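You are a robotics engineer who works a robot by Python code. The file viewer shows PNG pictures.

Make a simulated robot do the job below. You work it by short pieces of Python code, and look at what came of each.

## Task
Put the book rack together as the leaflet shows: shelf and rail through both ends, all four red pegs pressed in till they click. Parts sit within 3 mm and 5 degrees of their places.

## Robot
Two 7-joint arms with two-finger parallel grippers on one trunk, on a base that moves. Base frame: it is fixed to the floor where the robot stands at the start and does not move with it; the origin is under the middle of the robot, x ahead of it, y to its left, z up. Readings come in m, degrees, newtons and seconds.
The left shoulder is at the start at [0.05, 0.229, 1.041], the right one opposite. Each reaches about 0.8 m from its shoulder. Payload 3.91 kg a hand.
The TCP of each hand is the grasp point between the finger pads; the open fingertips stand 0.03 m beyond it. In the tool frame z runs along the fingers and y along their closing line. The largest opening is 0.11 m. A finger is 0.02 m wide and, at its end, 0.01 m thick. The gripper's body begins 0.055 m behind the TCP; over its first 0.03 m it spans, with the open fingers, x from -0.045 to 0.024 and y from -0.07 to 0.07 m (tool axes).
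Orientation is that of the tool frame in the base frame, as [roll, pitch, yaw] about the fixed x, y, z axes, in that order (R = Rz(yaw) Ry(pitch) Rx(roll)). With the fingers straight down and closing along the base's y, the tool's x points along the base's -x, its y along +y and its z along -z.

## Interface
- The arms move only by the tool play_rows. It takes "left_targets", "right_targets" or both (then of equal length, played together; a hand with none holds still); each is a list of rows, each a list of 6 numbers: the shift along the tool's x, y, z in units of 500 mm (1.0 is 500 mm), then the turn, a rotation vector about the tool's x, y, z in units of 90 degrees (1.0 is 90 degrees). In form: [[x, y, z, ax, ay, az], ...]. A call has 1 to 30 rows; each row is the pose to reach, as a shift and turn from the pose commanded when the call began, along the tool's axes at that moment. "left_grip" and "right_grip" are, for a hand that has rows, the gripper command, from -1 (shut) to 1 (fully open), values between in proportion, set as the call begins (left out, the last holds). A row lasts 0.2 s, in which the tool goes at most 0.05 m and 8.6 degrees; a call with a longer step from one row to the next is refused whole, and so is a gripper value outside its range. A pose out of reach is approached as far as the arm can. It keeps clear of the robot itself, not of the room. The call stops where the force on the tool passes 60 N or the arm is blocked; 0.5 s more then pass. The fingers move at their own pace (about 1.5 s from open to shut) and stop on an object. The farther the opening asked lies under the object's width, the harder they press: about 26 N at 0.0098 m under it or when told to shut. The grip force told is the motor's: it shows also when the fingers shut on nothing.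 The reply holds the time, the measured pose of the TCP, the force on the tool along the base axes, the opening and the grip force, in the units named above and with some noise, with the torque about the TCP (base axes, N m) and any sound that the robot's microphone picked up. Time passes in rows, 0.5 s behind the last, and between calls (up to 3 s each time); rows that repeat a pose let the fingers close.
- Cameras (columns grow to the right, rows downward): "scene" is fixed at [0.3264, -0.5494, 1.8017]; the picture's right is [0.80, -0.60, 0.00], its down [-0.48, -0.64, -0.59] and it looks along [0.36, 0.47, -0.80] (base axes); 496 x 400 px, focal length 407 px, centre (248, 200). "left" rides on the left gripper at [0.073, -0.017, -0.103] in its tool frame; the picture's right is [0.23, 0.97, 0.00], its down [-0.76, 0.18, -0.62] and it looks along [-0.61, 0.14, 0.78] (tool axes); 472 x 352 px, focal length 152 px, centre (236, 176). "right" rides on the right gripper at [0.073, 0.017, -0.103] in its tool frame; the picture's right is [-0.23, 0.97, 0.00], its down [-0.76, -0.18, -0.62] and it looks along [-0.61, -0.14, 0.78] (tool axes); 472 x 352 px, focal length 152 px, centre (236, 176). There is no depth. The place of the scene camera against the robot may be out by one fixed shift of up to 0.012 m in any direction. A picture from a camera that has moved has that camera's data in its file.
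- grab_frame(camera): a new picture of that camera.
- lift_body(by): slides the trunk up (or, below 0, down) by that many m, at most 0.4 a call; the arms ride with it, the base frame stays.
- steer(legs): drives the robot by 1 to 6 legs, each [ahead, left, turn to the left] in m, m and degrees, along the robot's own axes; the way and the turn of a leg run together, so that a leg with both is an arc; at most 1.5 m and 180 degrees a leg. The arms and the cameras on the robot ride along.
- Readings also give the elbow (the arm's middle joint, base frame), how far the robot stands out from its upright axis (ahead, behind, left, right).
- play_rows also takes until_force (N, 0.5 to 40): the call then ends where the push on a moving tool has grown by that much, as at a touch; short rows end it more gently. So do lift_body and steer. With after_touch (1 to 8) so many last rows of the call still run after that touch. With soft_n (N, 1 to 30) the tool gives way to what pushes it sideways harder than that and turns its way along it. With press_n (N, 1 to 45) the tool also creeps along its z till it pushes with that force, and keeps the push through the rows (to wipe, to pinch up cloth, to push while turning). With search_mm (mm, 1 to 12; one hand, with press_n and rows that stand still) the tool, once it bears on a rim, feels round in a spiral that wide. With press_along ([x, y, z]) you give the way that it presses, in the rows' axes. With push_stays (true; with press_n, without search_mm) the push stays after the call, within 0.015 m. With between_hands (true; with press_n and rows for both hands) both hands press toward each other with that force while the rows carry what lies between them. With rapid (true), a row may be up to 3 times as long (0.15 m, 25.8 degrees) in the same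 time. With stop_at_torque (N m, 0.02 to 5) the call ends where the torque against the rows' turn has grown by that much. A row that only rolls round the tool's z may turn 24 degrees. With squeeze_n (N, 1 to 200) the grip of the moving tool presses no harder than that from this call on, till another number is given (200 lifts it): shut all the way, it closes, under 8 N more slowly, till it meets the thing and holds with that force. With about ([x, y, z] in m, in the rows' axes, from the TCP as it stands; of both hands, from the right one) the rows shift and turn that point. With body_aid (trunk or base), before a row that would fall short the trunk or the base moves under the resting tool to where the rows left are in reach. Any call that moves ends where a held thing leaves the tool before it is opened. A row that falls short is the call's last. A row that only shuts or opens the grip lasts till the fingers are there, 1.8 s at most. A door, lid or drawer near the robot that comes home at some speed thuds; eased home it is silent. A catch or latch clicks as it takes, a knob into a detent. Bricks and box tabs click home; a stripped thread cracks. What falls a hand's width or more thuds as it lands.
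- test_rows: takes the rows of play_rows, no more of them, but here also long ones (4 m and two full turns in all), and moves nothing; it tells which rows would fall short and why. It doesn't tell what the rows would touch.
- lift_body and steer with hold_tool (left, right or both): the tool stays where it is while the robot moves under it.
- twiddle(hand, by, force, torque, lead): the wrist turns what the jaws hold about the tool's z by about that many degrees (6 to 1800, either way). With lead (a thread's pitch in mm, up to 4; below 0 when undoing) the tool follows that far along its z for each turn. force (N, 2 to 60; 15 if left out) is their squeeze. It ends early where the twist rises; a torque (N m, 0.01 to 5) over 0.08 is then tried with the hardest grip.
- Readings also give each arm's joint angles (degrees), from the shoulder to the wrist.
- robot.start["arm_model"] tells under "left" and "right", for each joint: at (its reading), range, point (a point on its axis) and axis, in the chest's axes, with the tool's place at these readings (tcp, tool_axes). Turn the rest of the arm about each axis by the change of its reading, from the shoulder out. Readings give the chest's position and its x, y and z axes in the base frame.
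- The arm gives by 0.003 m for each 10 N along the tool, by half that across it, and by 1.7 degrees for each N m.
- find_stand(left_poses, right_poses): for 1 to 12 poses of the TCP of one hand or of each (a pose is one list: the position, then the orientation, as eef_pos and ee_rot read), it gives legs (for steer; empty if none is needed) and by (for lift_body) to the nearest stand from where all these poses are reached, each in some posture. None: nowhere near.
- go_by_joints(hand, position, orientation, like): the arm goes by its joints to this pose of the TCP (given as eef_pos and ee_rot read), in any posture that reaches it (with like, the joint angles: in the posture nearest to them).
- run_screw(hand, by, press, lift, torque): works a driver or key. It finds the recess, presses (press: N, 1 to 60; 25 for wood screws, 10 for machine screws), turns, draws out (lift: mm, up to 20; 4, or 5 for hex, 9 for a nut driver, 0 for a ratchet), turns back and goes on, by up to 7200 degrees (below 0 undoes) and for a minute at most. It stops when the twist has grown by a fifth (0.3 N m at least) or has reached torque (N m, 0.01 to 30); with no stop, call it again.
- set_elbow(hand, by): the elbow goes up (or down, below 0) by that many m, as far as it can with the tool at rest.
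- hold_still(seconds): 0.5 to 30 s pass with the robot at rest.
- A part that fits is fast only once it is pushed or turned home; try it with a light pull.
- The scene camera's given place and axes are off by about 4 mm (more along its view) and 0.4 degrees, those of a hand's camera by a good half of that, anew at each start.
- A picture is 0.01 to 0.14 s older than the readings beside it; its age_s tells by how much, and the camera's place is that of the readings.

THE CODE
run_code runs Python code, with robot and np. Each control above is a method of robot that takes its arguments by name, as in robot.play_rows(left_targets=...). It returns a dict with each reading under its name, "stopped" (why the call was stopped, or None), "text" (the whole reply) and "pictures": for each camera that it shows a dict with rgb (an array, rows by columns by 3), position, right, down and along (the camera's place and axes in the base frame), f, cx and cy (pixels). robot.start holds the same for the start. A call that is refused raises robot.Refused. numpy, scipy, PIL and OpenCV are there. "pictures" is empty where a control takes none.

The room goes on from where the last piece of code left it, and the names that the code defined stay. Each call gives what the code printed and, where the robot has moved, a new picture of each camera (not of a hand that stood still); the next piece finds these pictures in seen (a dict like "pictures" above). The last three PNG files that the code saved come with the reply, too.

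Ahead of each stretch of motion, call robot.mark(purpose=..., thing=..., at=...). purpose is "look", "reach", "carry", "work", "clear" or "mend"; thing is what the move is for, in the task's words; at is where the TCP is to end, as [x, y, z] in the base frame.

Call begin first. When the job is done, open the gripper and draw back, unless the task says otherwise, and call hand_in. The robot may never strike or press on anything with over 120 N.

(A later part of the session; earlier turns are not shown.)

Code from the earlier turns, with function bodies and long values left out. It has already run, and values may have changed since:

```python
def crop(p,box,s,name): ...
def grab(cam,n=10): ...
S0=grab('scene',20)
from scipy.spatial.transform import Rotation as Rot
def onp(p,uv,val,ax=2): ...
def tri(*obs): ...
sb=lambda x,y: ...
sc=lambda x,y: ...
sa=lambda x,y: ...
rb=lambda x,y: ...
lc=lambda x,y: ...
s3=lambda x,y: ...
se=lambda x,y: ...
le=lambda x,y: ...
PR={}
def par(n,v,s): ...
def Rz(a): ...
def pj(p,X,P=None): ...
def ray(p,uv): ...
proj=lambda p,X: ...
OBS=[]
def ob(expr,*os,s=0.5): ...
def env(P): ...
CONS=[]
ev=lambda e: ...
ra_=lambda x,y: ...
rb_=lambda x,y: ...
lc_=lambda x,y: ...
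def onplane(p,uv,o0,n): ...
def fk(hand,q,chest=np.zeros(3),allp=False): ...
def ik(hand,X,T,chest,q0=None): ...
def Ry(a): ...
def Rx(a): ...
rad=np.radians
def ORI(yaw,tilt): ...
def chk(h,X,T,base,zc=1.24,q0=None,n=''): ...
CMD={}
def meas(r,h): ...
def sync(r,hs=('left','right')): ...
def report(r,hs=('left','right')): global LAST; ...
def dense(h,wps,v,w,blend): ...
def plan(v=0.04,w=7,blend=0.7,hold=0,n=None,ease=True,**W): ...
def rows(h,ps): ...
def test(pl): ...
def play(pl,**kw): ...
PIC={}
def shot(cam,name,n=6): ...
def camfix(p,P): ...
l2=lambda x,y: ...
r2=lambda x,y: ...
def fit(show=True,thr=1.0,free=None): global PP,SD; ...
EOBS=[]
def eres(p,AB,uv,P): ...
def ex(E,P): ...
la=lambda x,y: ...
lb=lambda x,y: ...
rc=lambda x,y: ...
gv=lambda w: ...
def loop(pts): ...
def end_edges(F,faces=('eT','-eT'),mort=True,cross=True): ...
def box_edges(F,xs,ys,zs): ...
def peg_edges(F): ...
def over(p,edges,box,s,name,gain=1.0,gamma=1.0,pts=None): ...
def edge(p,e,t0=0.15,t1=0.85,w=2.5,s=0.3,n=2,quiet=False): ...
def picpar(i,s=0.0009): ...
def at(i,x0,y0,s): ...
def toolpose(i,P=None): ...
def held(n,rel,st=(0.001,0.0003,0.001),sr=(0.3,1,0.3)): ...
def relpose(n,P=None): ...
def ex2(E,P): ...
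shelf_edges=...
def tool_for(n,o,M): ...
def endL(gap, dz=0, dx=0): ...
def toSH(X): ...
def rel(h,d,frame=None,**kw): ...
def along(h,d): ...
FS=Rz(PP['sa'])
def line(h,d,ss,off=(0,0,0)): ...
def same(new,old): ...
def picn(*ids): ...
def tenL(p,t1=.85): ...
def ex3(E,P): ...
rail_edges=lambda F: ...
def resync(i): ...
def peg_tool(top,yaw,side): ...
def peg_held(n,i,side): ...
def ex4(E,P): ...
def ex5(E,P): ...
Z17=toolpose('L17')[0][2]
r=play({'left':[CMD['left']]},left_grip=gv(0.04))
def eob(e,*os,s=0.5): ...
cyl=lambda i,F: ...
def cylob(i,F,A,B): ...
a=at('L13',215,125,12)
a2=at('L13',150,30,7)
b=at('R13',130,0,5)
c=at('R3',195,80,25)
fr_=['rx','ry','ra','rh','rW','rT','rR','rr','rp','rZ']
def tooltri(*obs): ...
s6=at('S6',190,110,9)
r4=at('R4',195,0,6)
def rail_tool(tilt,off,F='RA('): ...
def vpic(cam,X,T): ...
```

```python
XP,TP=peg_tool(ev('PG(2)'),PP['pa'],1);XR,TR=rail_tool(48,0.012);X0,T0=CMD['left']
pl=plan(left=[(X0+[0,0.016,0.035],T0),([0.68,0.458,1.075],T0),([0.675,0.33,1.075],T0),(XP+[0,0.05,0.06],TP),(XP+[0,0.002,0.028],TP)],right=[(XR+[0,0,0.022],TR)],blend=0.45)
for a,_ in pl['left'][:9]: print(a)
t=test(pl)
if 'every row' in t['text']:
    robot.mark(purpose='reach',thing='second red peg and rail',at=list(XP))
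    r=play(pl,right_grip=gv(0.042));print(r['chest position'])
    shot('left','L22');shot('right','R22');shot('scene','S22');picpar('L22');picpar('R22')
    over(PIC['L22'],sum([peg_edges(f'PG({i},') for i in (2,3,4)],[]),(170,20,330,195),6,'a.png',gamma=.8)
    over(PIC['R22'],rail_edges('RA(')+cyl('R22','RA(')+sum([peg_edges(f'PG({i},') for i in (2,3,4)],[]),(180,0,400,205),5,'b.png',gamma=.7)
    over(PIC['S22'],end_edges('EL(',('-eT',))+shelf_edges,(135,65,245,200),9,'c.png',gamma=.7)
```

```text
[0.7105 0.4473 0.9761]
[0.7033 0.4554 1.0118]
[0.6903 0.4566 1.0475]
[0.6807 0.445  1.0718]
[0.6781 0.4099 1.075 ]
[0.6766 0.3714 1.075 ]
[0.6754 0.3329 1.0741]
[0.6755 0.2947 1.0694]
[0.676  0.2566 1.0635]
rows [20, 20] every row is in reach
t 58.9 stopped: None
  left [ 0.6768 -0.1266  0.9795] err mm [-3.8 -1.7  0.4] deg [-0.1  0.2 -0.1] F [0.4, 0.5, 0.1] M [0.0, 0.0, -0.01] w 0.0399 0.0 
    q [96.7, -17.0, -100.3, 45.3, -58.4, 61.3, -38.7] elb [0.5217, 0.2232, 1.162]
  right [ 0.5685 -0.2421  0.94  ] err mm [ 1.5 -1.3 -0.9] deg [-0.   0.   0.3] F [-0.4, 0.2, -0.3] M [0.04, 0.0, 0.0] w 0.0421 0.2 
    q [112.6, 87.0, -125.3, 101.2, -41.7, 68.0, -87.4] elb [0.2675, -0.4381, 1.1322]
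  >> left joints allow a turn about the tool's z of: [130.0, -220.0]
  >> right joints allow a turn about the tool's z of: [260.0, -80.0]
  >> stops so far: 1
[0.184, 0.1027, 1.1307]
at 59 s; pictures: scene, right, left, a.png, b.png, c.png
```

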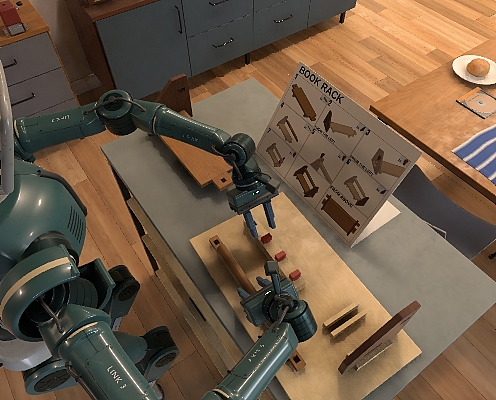

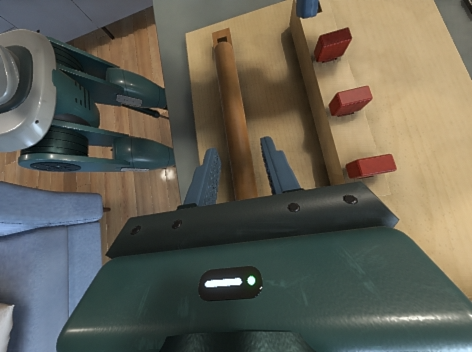

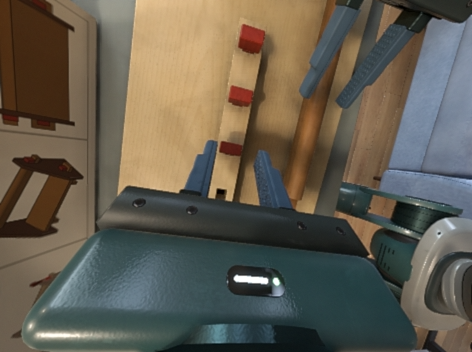

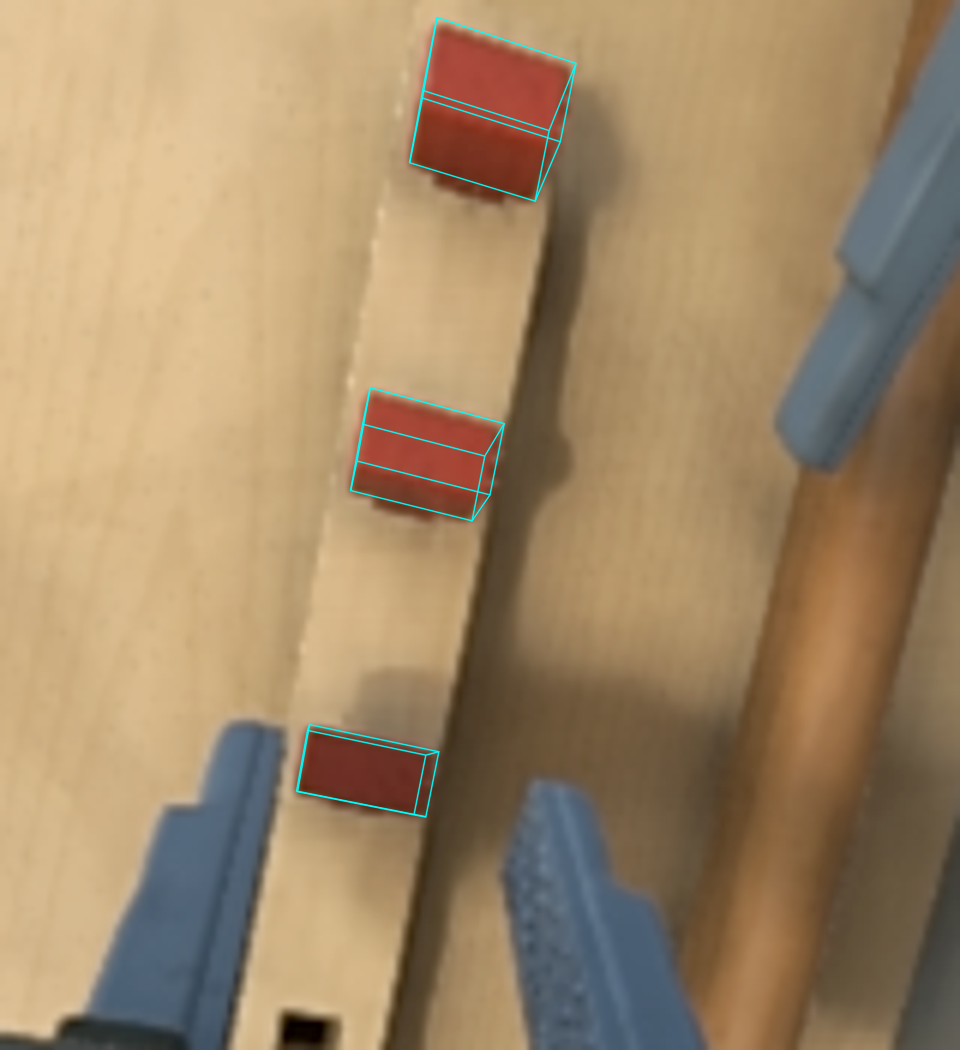

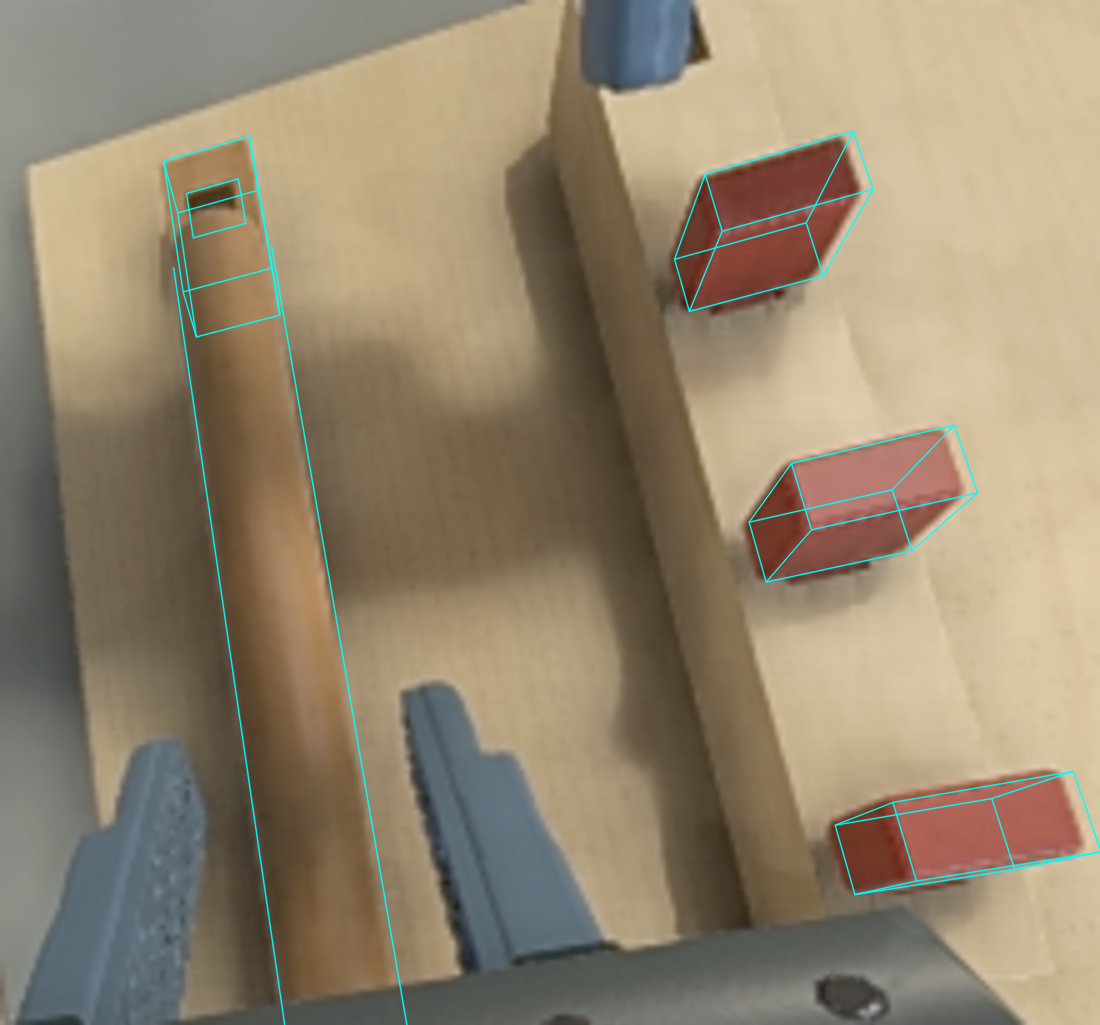

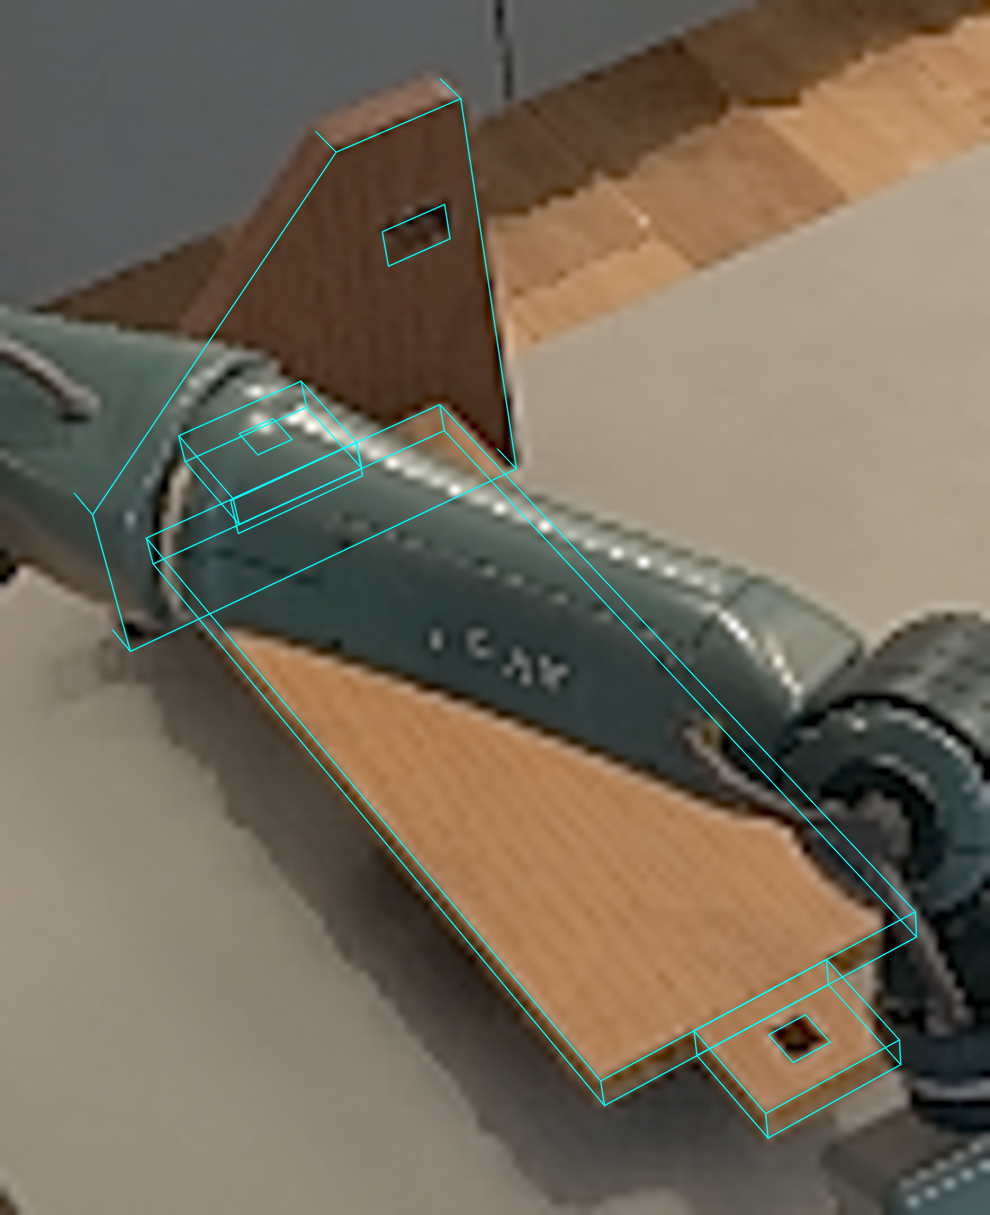

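```python
b=at('R22',180,0,5)
ob('V(c2x,c2y,zt+mt)',b(26,168));ob('RA(-rW,sL+tL)',b(160,163));ob('RA(rW,sL+tL)',b(248,137));ob('PG(2,pL,pW)',b(843,135));ob('PG(3,pL,pW)',b(943,428));ob('PG(4,pL,pW)',b(1060,770));ob('PG(4,-pL,pW,-pH)',b(827,826))
fit(show=False,thr=2,free=picn('R22'))
for it in range(2):
    for i in (2,3,4):
        E=peg_edges(f'PG({i},')
        for k in ([0,1,2,3] if i==2 else [0,1,2]): edge(PIC['L22'],E[k],w=1.8,quiet=True)
        for k in [1,7]+([2,9,11] if i<4 else [0]): edge(PIC['R22'],E[k],w=1.8,quiet=True,s=.5)
    fit(show=picn('L22','R22'),thr=2,free=picn('L22','R22'))
resync('L22');resync('R22')
XP=XP+[0.0007,0,0]
r=play(plan(left=[(XP+[0,0,0.012],TP),(XP,TP)],right=[(XR+[0,0,0.01],TR),(XR,TR)],v=0.012),left_grip=gv(0.034),right_grip=gv(0.034))
r=play({'left':[CMD['left']],'right':[CMD['right']]},left_grip=-1,right_grip=-1)
shot('left','L23');shot('right','R23');picpar('L23');picpar('R23')
over(PIC['L23'],peg_edges('PG(2,'),(200,125,290,195),8,'a.png',gamma=.7)
over(PIC['R23'],rail_edges('RA(')+cyl('R23','RA('),(180,0,340,205),5,'b.png',gamma=.7)
```

```text
rms 0.3490248612770819 0.26039071453831414
L22_t0=-0.0005±0.0003; L22_r0=-0.0009±0.0017; L22_t1=-0.0004±0.0003; L22_r1=0.0003±0.0017; L22_t2=0.0000±0.0004; L22_r2=-0.0007±0.0016; R22_t0=0.0011±0.0003; R22_r0=-0.0001±0.0014; R22_t1=-0.0004±0.0003; R22_r1=-0.0005±0.0016; R22_t2=0.0005±0.0003; R22_r2=-0.0001±0.0012
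  eres R22 (PG(4,-pL,-pW,0),PG(4,pL,-pW,0)) [1.4 0.6]
rms 0.34941803789658704 0.2793242212290414
L22_t0=-0.0005±0.0003; L22_r0=-0.0010±0.0017; L22_t1=-0.0004±0.0003; L22_r1=0.0003±0.0017; L22_t2=0.0001±0.0004; L22_r2=-0.0006±0.0015; R22_t0=0.0011±0.0003; R22_r0=-0.0002±0.0014; R22_t1=-0.0004±0.0003; R22_r1=-0.0005±0.0016; R22_t2=0.0005±0.0003; R22_r2=-0.0000±0.0012
  eres R22 (PG(4,-pL,-pW,0),PG(4,pL,-pW,0)) [1.5 0.7]
rms 0.3494674097873428 0.28138012043491684
resync left [-4.3 -2.2  0.5] [-0.14  0.2  -0.16]
resync right [ 2.7 -1.7 -0.5] [-0.01 -0.03  0.28]
t 60.1 stopped: None
  left [ 0.6815 -0.1248  0.9516] err mm [0.2 2.1 0.5] deg [ 0.1 -0.1 -0.1] F [0.1, -0.3, 0.1] M [-0.01, -0.03, 0.01] w 0.0339 0.1 
    q [93.4, -17.9, -101.6, 42.9, -59.5, 60.0, -40.8] elb [0.5213, 0.2171, 1.1431]
  right [ 0.5645 -0.2402  0.9187] err mm [-2.5  0.6 -0.2] deg [ 0.   0.1 -0. ] F [-0.3, -0.2, -0.2] M [0.0, -0.02, -0.01] w 0.0341 0.1 
    q [109.8, 86.7, -126.4, 101.5, -41.4, 64.6, -89.8] elb [0.2712, -0.4374, 1.1287]
  >> left joints allow a turn about the tool's z of: [130.0, -220.0]
  >> right joints allow a turn about the tool's z of: [260.0, -80.0]
  >> stops so far: 1
t 60.8 stopped: None
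  left [ 0.6814 -0.1249  0.9518] err mm [0.1 2.  0.7] deg [ 0.1 -0.2 -0.1] F [0.3, 0.8, 0.2] M [-0.04, 0.0, -0.01] w 0.0248 25.5 
    q [93.4, -17.9, -101.6, 42.9, -59.5, 60.0, -40.8] elb [0.5213, 0.2171, 1.1431]
  right [ 0.5644 -0.2402  0.9188] err mm [-2.6  0.6 -0.1] deg [ 0.1 -0.  -0.2] F [0.2, 0.1, 0.1] M [0.05, 0.05, 0.02] w 0.0232 25.9 
    q [109.8, 86.7, -126.4, 101.4, -41.4, 64.7, -89.8] elb [0.2712, -0.4374, 1.1287]
  >> left joints allow a turn about the tool's z of: [130.0, -220.0]
  >> right joints allow a turn about the tool's z of: [260.0, -80.0]
  >> stops so far: 1
at 61 s; pictures: scene, right, left, a.png, b.png
```

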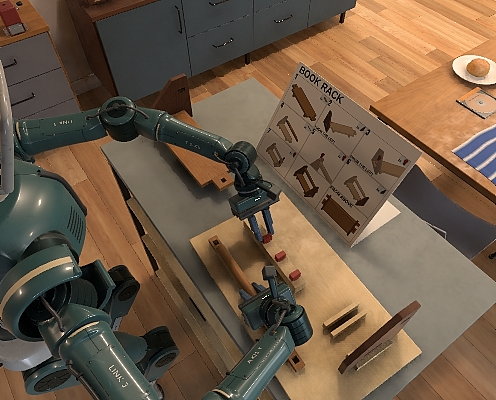

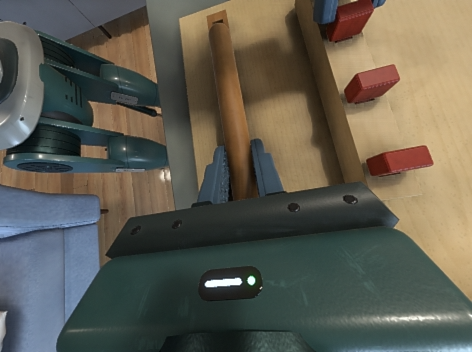

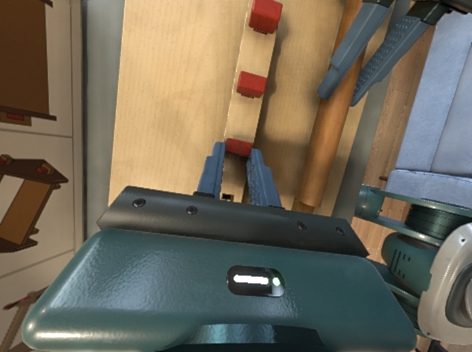

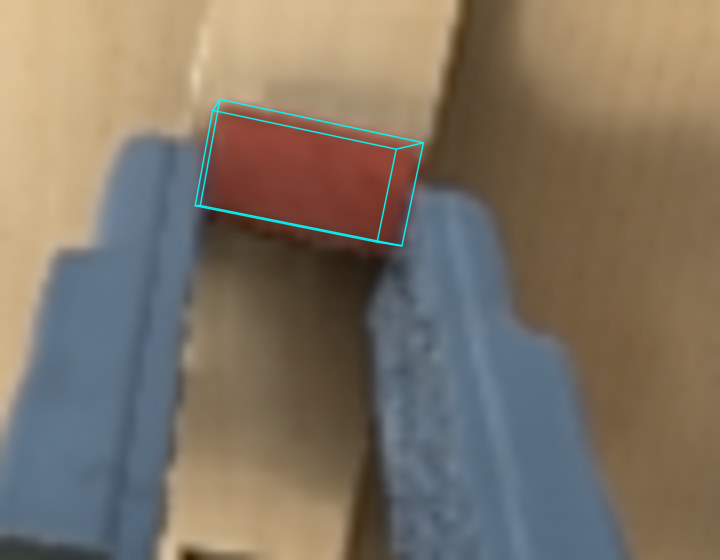

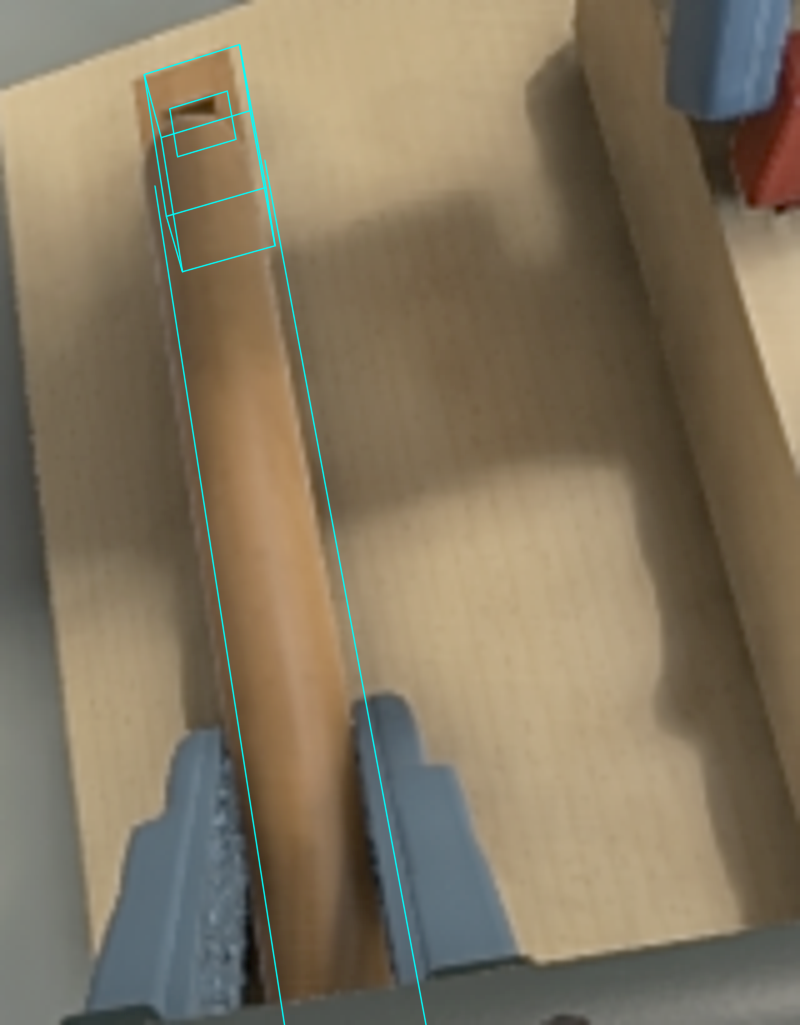

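```python
EOBS[:]=[o for o in EOBS if not(o[2] is PIC['R22'] and o[0]=='(PG(4,-pL,-pW,0),PG(4,pL,-pW,0))')]
def init():
    for k in PR:
        if k not in PP: PP[k]=PR[k][0]
init()
b=at('R23',180,0,5)
PP['R23_t0']=.0011;PP['R23_t1']=-.0004;PP['R23_t2']=.0005
for it in range(2):
    for i in (3,4):
        E=peg_edges(f'PG({i},')
        for k in [1,7]+([2,9,11] if i<4 else [2]): edge(PIC['R23'],E[k],w=1.8,quiet=True,s=.5)
    fit(show=picn('R23'),thr=2,free=picn('R23'))
X,T=toolpose('R23');Mr=T@ORI(-90,-48).T;d=Mr.T@(ev('RA(0,0,0)')-X);print(d,np.degrees(Rot.from_matrix(Mr).as_rotvec()));d[0]=0
held('D',(ORI(-90,-48).T@d,ORI(-90,-48).T),st=(.0007,.0006,.0007),sr=(.15,.2,.15));init()
ob("HE('D','R23',-rW,sL+tL)",b(133,80));ob("HE('D','R23',rW,sL+tL)",b(231,50))
fD=[f'D{a}{k}' for a in 'tr' for k in range(3)];fit(show=fD,thr=2,free=fD)
peg_held('C','L23',1);CONS.append((compile("PZ('C',1)+0.0172",'c','eval'),0.0001));fit(show=False,thr=3,free=[f'C{a}{k}' for a in 'tr' for k in range(3)]);print(ORI(90,-30)@relpose('C')[0])
RAILO=lambda y,dz=0:ev(f'SH(m2x-m1x,{y},-0.006+m2z-m1z+0.0066+{dz})')
XR,TR=tool_for('D',RAILO(-0.0406-0.008),FS)
XL,TLc=tool_for('C',RAILO(0.172+0.012,0.0465+0.014),FS);print(XR,XL)
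X0,T0=CMD['left'];X1,T1=CMD['right']
pa=plan(left=[(X0+[0,0,0.04],T0),(X0+[0,0.03,0.085],T0),([0.68,0.28,1.10],TLc),([0.685,0.46,1.10],TLc),(XL+[-0.02,0.008,0.008],TLc),(XL,TLc)],blend=0.3)['left']
pb=plan(right=[(X1+[0,0,0.06],T1),(X1+[0.02,0.06,0.10],T1),(XR+[0,-0.07,0.01],TR),(XR,TR)],blend=0.5,v=0.035)['right']
pb=[CMD['right']]*4+pb;n=max(len(pa),len(pb));pl={'left':pa+[pa[-1]]*(n-len(pa)),'right':pb+[pb[-1]]*(n-len(pb))}
for (a,Ta),(b,_) in zip(pl['left'],pl['right']): print(a,b)
t=test(pl)
```

```text
R23_t0=0.0001±0.0004; R23_r0=-0.0006±0.0016; R23_t1=-0.0007±0.0003; R23_r1=-0.0005±0.0017; R23_t2=0.0013±0.0004; R23_r2=0.0003±0.0016
rms 0.3494674097873428 0.2647217593138657
R23_t0=0.0001±0.0004; R23_r0=-0.0006±0.0016; R23_t1=-0.0007±0.0003; R23_r1=-0.0005±0.0017; R23_t2=0.0013±0.0004; R23_r2=0.0003±0.0016
rms 0.3494674097873428 0.2655019448043879
[ 0.0019  0.0043 -0.0182] [ 0.0654 -0.0319 -4.6815]
Dt0=0.0001±0.0005; Dr0=0.0015±0.0025; Dt1=-0.0005±0.0005; Dr1=0.0004±0.0027; Dt2=-0.0001±0.0007; Dr2=-0.0008±0.0025
rms 0.34983709528184737 0.2655019448043879
rms 0.34983709528184737 0.2717891085162086
L23 (HE('C','L23',-pL,-pW,0),HE('C','L23',pL,-pW,0)) [(0.2, 50), (0.1, 61)]
L23 (HE('C','L23',pL,-pW,0),HE('C','L23',pL,pW,0)) [(0.3, 39), (0.2, 48)]
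L23 (HE('C','L23',pL,pW,0),HE('C','L23',-pL,pW,0)) [(-0.4, 20), (1.2, 21)]
L23 (HE('C','L23',-pL,pW,0),HE('C','L23',-pL,-pW,0)) [(0.2, 48), (0.0, 20)]
rms 0.34983709528184737 0.2719862548720936
C head top from TCP (peg axes, mm) [ -0.  -19.7 -14.9]
rms 0.34983709528184737 0.27589215680407436
[-0.0003 -0.0198 -0.0172]
[0.7664 0.1944 1.0254] [0.7712 0.451  1.085 ]
[ 0.6813 -0.1267  0.9729] [ 0.567  -0.2408  0.9189]
[ 0.6813 -0.1148  1.009 ] [ 0.567  -0.2408  0.9189]
[ 0.6813 -0.089   1.0359] [ 0.567  -0.2408  0.9189]
[ 0.6812 -0.0508  1.0439] [ 0.567  -0.2408  0.9189]
[ 0.681  -0.0116  1.0506] [ 0.567  -0.2408  0.9372]
[0.6809 0.0275 1.0572] [ 0.568  -0.2379  0.9689]
[0.6807 0.0666 1.0638] [ 0.5738 -0.2203  0.992 ]
[0.6806 0.1057 1.0705] [ 0.583  -0.1939  1.0093]
[0.6805 0.1448 1.0771] [ 0.5959 -0.1662  1.0189]
[0.6803 0.1839 1.0837] [ 0.6124 -0.1376  1.0212]
[0.6802 0.2231 1.0903] [ 0.6293 -0.1089  1.0228]
[0.6801 0.2622 1.0969] [ 0.6461 -0.0802  1.0244]
[0.6806 0.3016 1.1   ] [ 0.663  -0.0515  1.0259]
[0.6817 0.3413 1.1   ] [ 0.6799 -0.0228  1.0275]
[0.6828 0.3809 1.1   ] [0.6968 0.0059 1.029 ]
[0.6839 0.4206 1.1   ] [0.7136 0.0346 1.0306]
[0.6897 0.4553 1.0995] [0.7305 0.0633 1.0321]
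[0.7247 0.4594 1.0958] [0.7473 0.092  1.0336]
[0.7571 0.4558 1.0901] [0.7617 0.1213 1.0343]
[0.7712 0.451  1.085 ] [0.7663 0.1532 1.0312]
[0.7712 0.451  1.085 ] [0.7664 0.1812 1.0273]
[0.7712 0.451  1.085 ] [0.7664 0.1944 1.0254]
rows [22, 22] every row is in reach
at 61 s; pictures: scene
```

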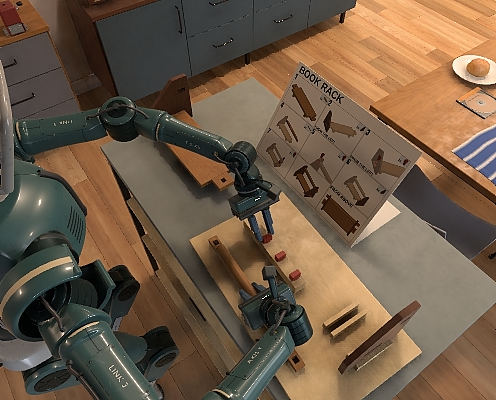

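```python
pl['left']=[(X0+[0,0,0.016],T0),(X0+[0,0,0.041],T0),(X0+[0,0.012,0.066],T0)]+pl['left'][2:-1]
robot.mark(purpose='carry',thing='rail and second red peg',at=list(XR+[0,0.049,0]))
r=play(pl);print(r['chest position'])
shot('left','L24');shot('right','R24');shot('scene','S24');picpar('L24');picpar('R24');init()
FD="HE('D','R24',"
over(PIC['L24'],end_edges('EL(')+rail_edges(FD)+shelf_edges+peg_edges("HE('C','L24',"),(150,30,370,200),6,'a.png',gamma=.7)
over(PIC['R24'],end_edges('EL(',('-eT',))+rail_edges(FD)+shelf_edges,(110,0,270,130),8,'b.png',gamma=.6)
over(PIC['S24'],end_edges('EL(',('-eT',))+rail_edges(FD),(140,65,220,140),12,'c.png',gamma=.7)
```

```text
t 65.7 stopped: None
  left [0.7744 0.4539 1.0846] err mm [ 3.2  2.9 -0.4] deg [-0.1  0.  -0.2] F [0.0, 0.2, -0.4] M [0.02, -0.01, -0.01] w 0.0248 26.2 
    q [104.3, 37.2, -96.4, 32.7, -55.3, 102.4, -89.9] elb [0.4845, 0.5009, 1.1928]
  right [0.7657 0.1937 1.0239] err mm [-0.7 -0.7 -1.5] deg [ 0.2  0.1 -0.2] F [0.2, -0.1, -1.9] M [-0.04, -0.03, 0.01] w 0.0232 26.0 
    q [100.5, 7.5, -107.2, 55.6, -31.9, 51.7, -59.8] elb [0.5381, -0.1486, 1.18]
  >> left joints allow a turn about the tool's z of: [80.0, -270.0]
  >> right joints allow a turn about the tool's z of: [250.0, -120.0]
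  >> stops so far: 1
[0.1831, 0.1031, 1.1297]
at 66 s; pictures: scene, right, left, a.png, b.png, c.png
```

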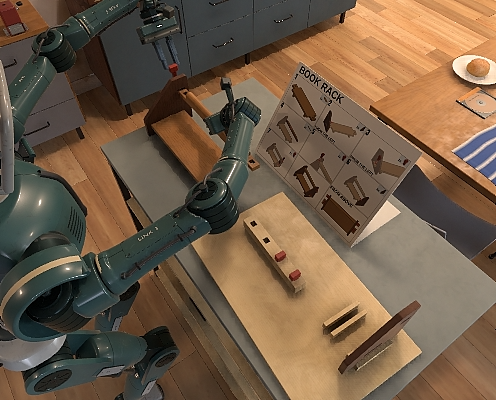

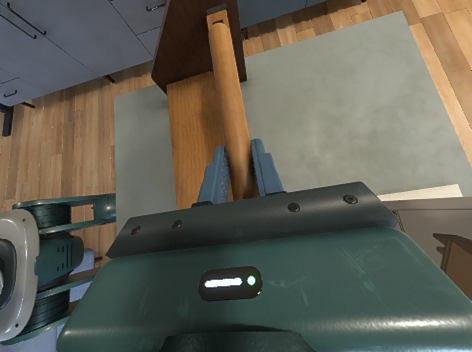

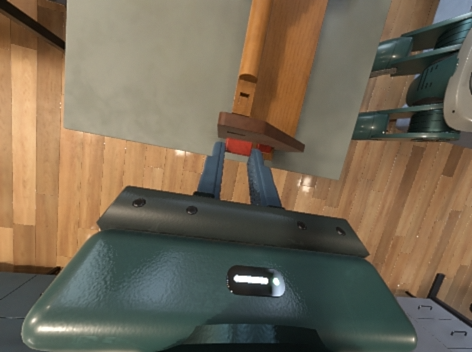

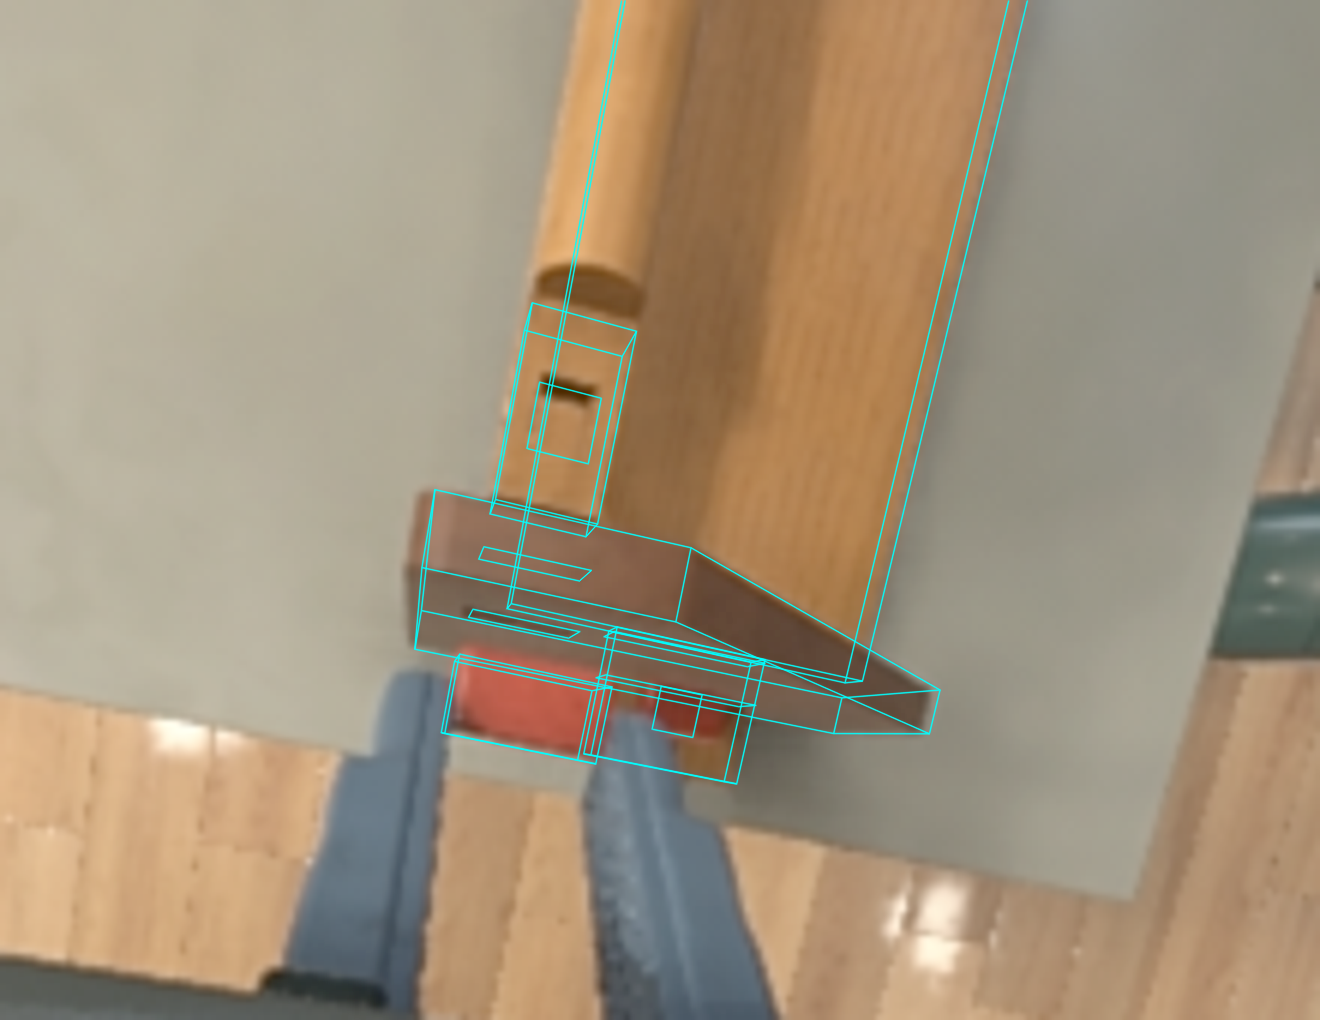

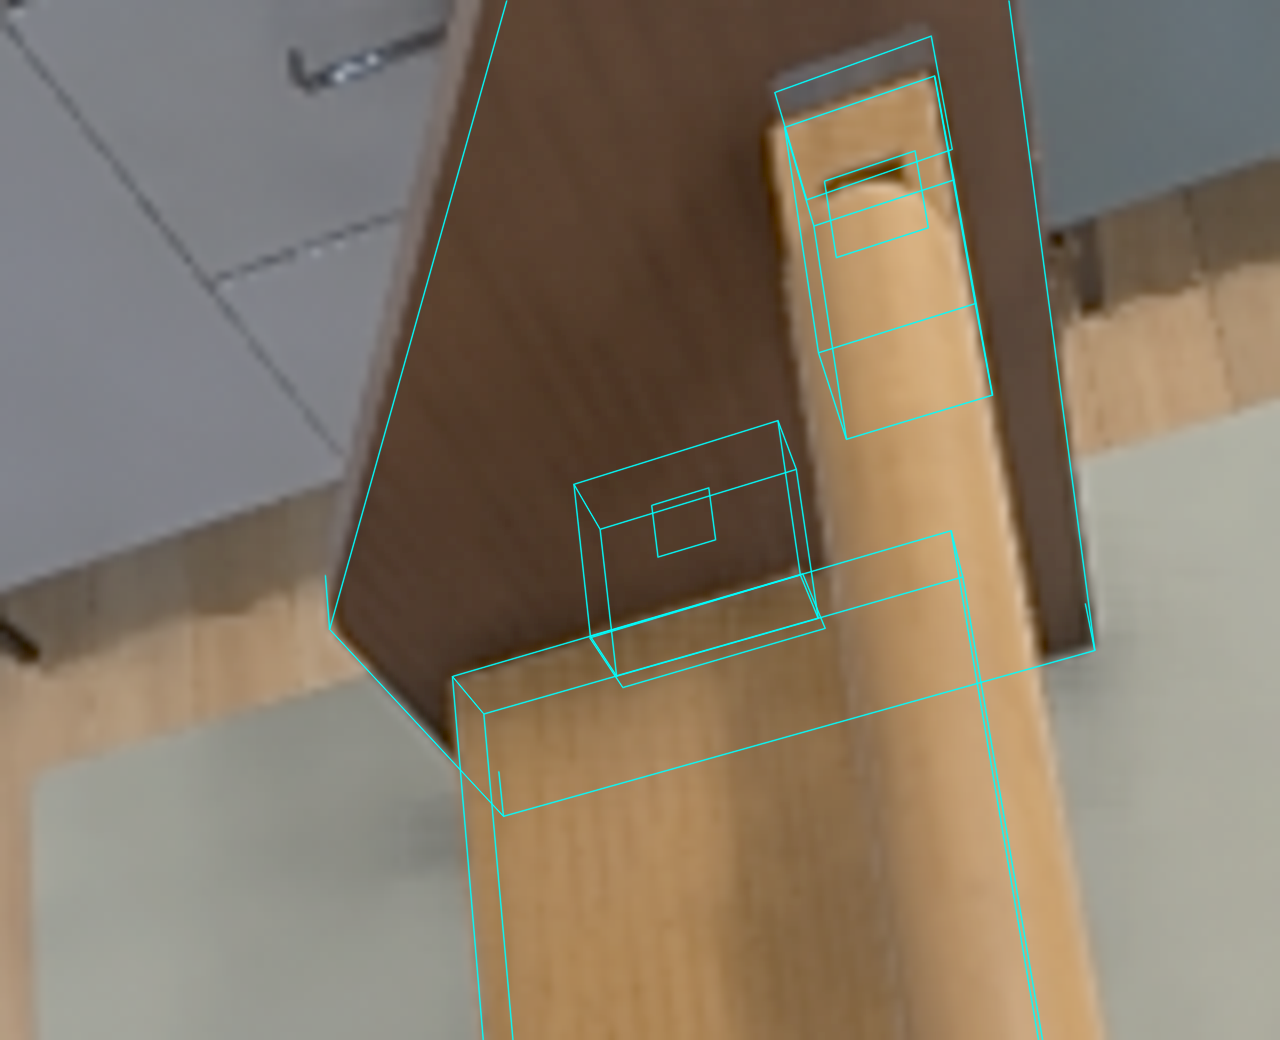

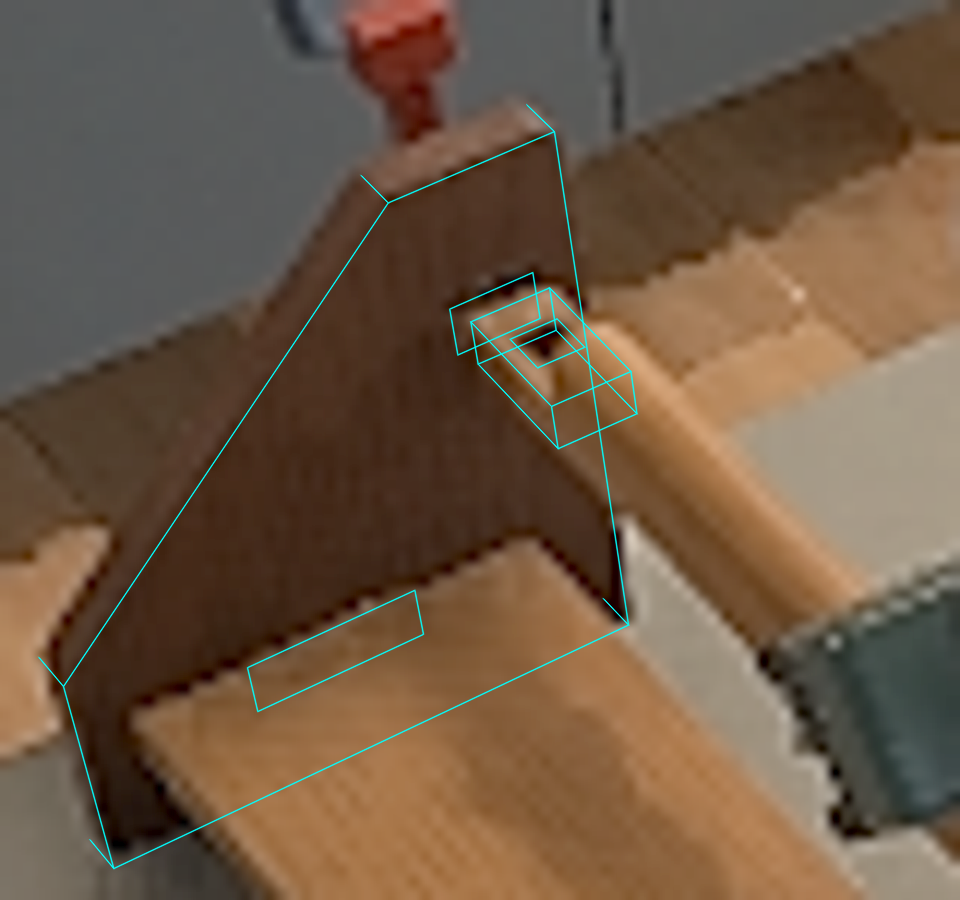

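```python
OBS[:]=[o for o in OBS if 'EL(' not in o[0] and "'D'" not in o[0]];EOBS[:]=[o for o in EOBS if 'EL(' not in o[0] and "HE('B'" not in o[0] and "HE('C'" not in o[0]]
FIX=lambda:[n for n in PR if not(n[0] in 'BC' and n[1] in 'tr')]
for k in ('a1x','a1y','a1z','a1r','a1w'): PP[k]=0
par('a1z',0,0.0005);par('a1y',0.0003,0.0004);par('a1x',0,.0005)
a=at('L24',150,30,6);b=at('R24',110,0,8);c=at('S24',140,65,12);c2=at('S22',135,65,9)
ob(FD+'-rW,sL+tL)',b(771,129));ob(FD+'rW,sL+tL)',b(928,72));ob(FD+'0,sL+hO-hW)',a(570,380));ob(FD+'0,sL)',a(586,308),s=.7);ob(FD+'0,sL+hO)',c(545,343),s=1)
ob('EL(m2x-m2w,-eT,m2z+m2h)',b(772,82));ob('EL(m2x+m2w,-eT,m2z+m2h)',b(928,24));ob('EL(m2x,-eT,m2z)',c2(416,234))
ob('EL(eW,-eT,0)',b(1095,646),c(624,619));ob('SH(-sW,sL)',b(452,675),c(127,716));ob('SH(sW,sL)',c(527,536));ob('EL(eW,-eT,eH)',a(420,489),s=.7);ob('EL(eW,eT,eH)',a(405,566),s=.7);ob('EL(eX,-eT,eH)',a(692,549),s=.7)
ob('V(c1x,c1y,zt)',a(1133,903),b(33,773))
fr_=picn('L24','R24')+['a1x','a1y','a1z','a1r','a1w']+fD
fit(show=fr_,thr=2,free=fr_)
p=PIC['L24'];q=False
edge(p,'(SH(-sW,sL),SH(-sW,-sL))',.1,.6,n=3,quiet=q);edge(p,'(EL(eX,-eT,eH),EL(eW,-eT,eH))',quiet=q);edge(p,'(EL(eW,-eT,eH),EL(eW,eT,eH))',quiet=q);edge(p,'(EL(-eW,-eT,eH0),EL(eX,-eT,eH))',quiet=q);edge(p,'(EL(eW,eT,0),EL(eW,eT,eH))',quiet=q);edge(p,'(EL(-eW,-eT,eH0),EL(-eW,eT,eH0))',quiet=q)
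edge(p,f'({FD}rW,sL),{FD}rW,sL+tL))',.05,.8,quiet=q)
for e in cyl('L24',FD): edge(p,e,.72,.97,quiet=q)
p=PIC['R24']
edge(p,'(SH(-sW,sL),SH(-sW,-sL))',.05,.6,n=3,quiet=q);edge(p,'(SH(-sW,sL),SH(sW,sL))',.03,.25,quiet=q);edge(p,'(EL(eW,-eT,0),EL(eW,-eT,eH))',.05,.75,n=3,quiet=q);edge(p,'(EL(-eW,-eT,0),EL(-eW,-eT,eH0))',.4,.95,quiet=q);edge(p,'(EL(-eW,-eT,eH0),EL(eX,-eT,eH))',.05,.7,n=3,quiet=q)
edge(p,'(EL(m2x-m2w,-eT,m2z+m2h),EL(m2x+m2w,-eT,m2z+m2h))',quiet=q);edge(p,f'({FD}-rW,sL+tL),{FD}rW,sL+tL))',quiet=q);edge(p,f'({FD}rW,sL),{FD}rW,sL+tL))',.5,.95,quiet=q);edge(p,f'({FD}-rW,sL),{FD}-rW,sL+tL))',.5,.95,quiet=q)
fit(show=fr_+['m2x','m2z','m2w','m2h','m1z','m1h','m1x','rW','rT','sT','sx','sy','sa','eH','eW'],thr=1.6,free=FIX())
print('tenon tip top',toSH(ev(FD+'0,sL+tL)'))*1000,'far',toSH(ev(FD+'0,-sL-tL)'))*1000,'slot centre',toSH(ev('EL(m2x,-eT,m2z)'))*1000,'peg tip',toSH(ev("HE('C','L24',0,0,-0.047)"))*1000)
print(np.degrees(Rot.from_matrix(FS.T@toolpose('R24')[1]@relpose('D')[1]).as_rotvec()))
over(PIC['R24'],end_edges('EL(')+rail_edges(FD),(195,0,245,35),24,'b.png',gamma=.6)
```

```text
a1x=-0.0001±0.0004; a1y=0.0003±0.0004; a1z=-0.0004±0.0004; a1r=0.0025±0.0060; a1w=0.0033±0.0074; Dt0=-0.0000±0.0005; Dr0=0.0027±0.0029; Dt1=-0.0012±0.0006; Dr1=0.0022±0.0029; Dt2=-0.0010±0.0008; Dr2=-0.0021±0.0028; L24_t0=-0.0015±0.0006; L24_r0=-0.0011±0.0018; L24_t1=-0.0011±0.0008; L24_r1=0.0019±0.0019; L24_t2=-0.0001±0.0008; L24_r2=0.0016±0.0019; R24_t0=0.0002±0.0006; R24_r0=0.0001±0.0016; R24_t1=-0.0014±0.0008; R24_r1=0.0003±0.0015; R24_t2=0.0016±0.0007; R24_r2=0.0005±0.0016
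rms 0.3500457352982756 0.24511655240143784
L24 (SH(-sW,sL),SH(-sW,-sL)) [(0.0, 20), (0.2, 18), (0.1, 22)]
L24 (EL(eX,-eT,eH),EL(eW,-eT,eH)) [(1.5, 28), (1.4, 53)]
L24 (EL(eW,-eT,eH),EL(eW,eT,eH)) [(0.9, 62), (0.9, 64)]
L24 (EL(-eW,-eT,eH0),EL(eX,-eT,eH)) [(0.1, 60), (0.3, 65)]
L24 (EL(eW,eT,0),EL(eW,eT,eH)) [(-0.2, 61), (-0.6, 62)]
L24 (EL(-eW,-eT,eH0),EL(-eW,eT,eH0)) [(1.1, 60)]
L24 (HE('D','R24',rW,sL),HE('D','R24',rW,sL+tL)) [(-0.2, 36), (-0.2, 37)]
L24 CY('L24',HE('D','R24',0,-sL,rZ),HE('D','R24',0,sL,rZ),1) [(0.4, 35)]
L24 CY('L24',HE('D','R24',0,-sL,rZ),HE('D','R24',0,sL,rZ),-1) [(2.2, 10), (2.0, 17)]
R24 (SH(-sW,sL),SH(-sW,-sL)) [(0.7, 16), (0.6, 30), (0.7, 20)]
R24 (SH(-sW,sL),SH(sW,sL)) [(0.2, 49), (0.2, 48)]
R24 (EL(eW,-eT,0),EL(eW,-eT,eH)) [(0.5, 118), (0.5, 45), (0.6, 35)]
R24 (EL(-eW,-eT,0),EL(-eW,-eT,eH0)) [(-0.1, 99), (-0.1, 107)]
R24 (EL(-eW,-eT,eH0),EL(eX,-eT,eH)) [(-0.4, 47), (-0.9, 44), (-1.3, 44)]
R24 (EL(m2x-m2w,-eT,m2z+m2h),EL(m2x+m2w,-eT,m2z+m2h)) [(-0.1, 33), (0.0, 25)]
R24 (HE('D','R24',-rW,sL+tL),HE('D','R24',rW,sL+tL)) [(0.0, 71), (0.0, 82)]
R24 (HE('D','R24',rW,sL),HE('D','R24',rW,sL+tL)) [(0.4, 99), (0.4, 108)]
R24 (HE('D','R24',-rW,sL),HE('D','R24',-rW,sL+tL)) [(-0.8, 102), (-0.8, 105)]
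sx=0.7054±0.0004; sy=0.2487±0.0004; sa=-0.0203±0.0011; sT=0.0122±0.0004; rW=0.0119±0.0002; rT=0.0136±0.0013; eW=0.0806±0.0002; eH=0.1644±0.0005; m1z=0.0370±0.0004; m1h=0.0078±0.0002; m2x=0.0559±0.0003; m2z=0.1186±0.0005; m2w=0.0123±0.0003; m2h=0.0072±0.0002; m1x=-0.0060±0.0003; a1x=0.0003±0.0004; a1y=0.0005±0.0004; a1z=-0.0001±0.0004; a1r=0.0020±0.0059; a1w=-0.0040±0.0046; Dt0=-0.0003±0.0005; Dr0=0.0065±0.0036; Dt1=-0.0002±0.0005; Dr1=0.0031±0.0031; Dt2=-0.0014±0.0008; Dr2=-0.0041±0.0034; L24_t0=-0.0009±0.0006; L24_r0=-0.0004±0.0016; L24_t1=-0.0001±0.0007; L24_r1=0.0007±0.0015; L24_t2=0.0003±0.0007; L24_r2=-0.0003±0.0015; R24_t0=0.0008±0.0005; R24_r0=0.0006±0.0015; R24_t1=-0.0002±0.0006; R24_r1=0.0002±0.0015; R24_t2=0.0000±0.0006; R24_r2=0.0009±0.0015
  res L24 EL(eW,-eT,eH) [ 0.2 -1.7]
rms 0.36909400890513905 0.2485460064088599
tenon tip top [ 61.1114 140.1265  83.4629] far [  62.5807 -241.4194   80.7104] slot centre [ 62.2415 150.4024  75.4271] peg tip [ 63.3524 186.5005  96.3148]
[0.4131 0.1525 0.1883]
at 66 s; pictures: b.png
```

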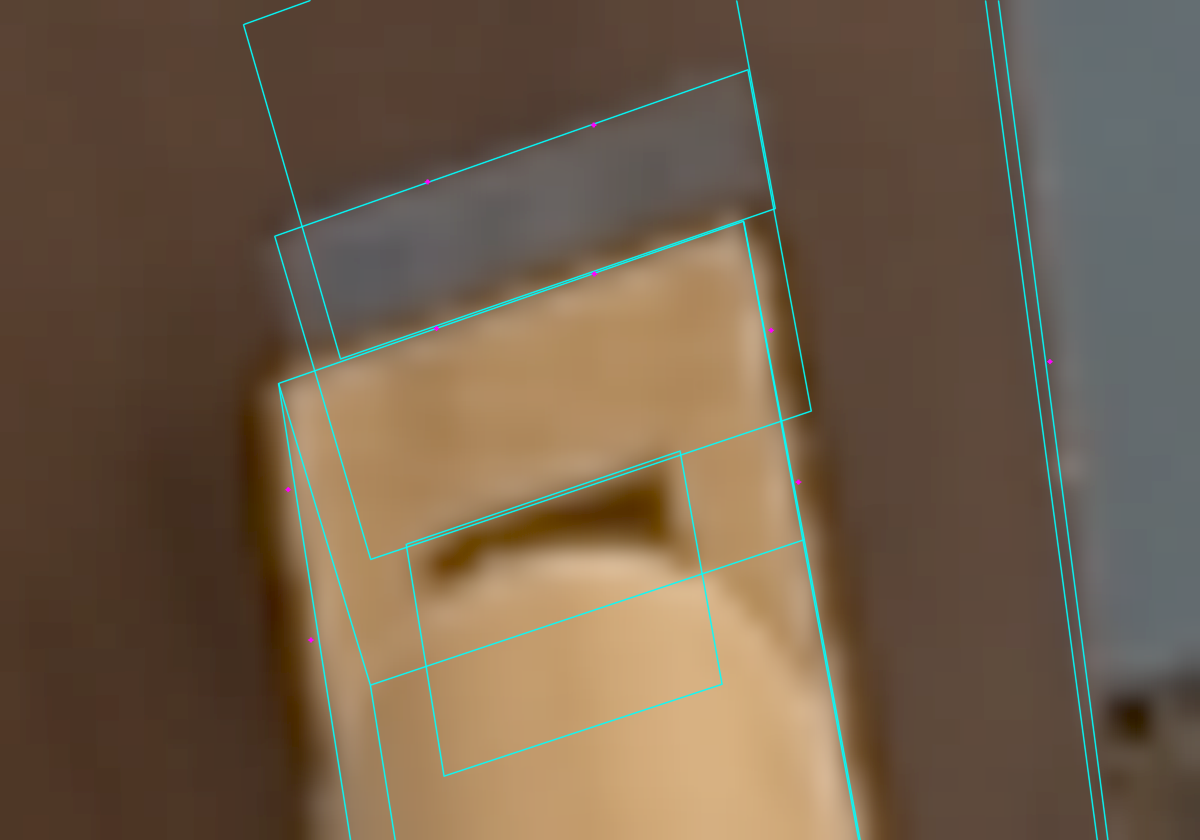

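```python
FS=Rz(PP['sa']);EOBS[:]=[o for o in EOBS if not o[0].startswith("CY('L24'")]
robot.mark(purpose='carry',thing='rail',at=list(CMD['right'][0]+FS[:,1]*0.051))
r=play(line('right',FS[:,1],[3.5,7,9,10.2,11.2,12.2,13.2,14.2],off=FS@[0.0009,0,-0.0011]),until_force=2.5)
shot('left','L25');shot('right','R25');same('L25','L24');picpar('R25');init()
FD="HE('D','R25',"
over(PIC['R25'],end_edges('EL(')+rail_edges(FD),(195,0,245,35),20,'b.png',gamma=.6)
over(PIC['L25'],end_edges('EL(',mort=False)+rail_edges(FD),(205,65,285,145),10,'a.png',gamma=.7)
```

```text
t 67.5 stopped: None
  right [0.7668 0.2092 1.0245] err mm [-0.8  0.7  0.2] deg [ 0.1  0.1 -0.2] F [-0.4, -0.4, -0.6] M [-0.02, -0.04, -0.04] w 0.0232 26.1 
    q [100.1, 5.0, -107.1, 53.1, -32.1, 51.7, -59.2] elb [0.542, -0.1348, 1.1804]
  >> right joints allow a turn about the tool's z of: [250.0, -120.0]
  >> stops so far: 1
at 68 s; pictures: scene, right, b.png, a.png
```

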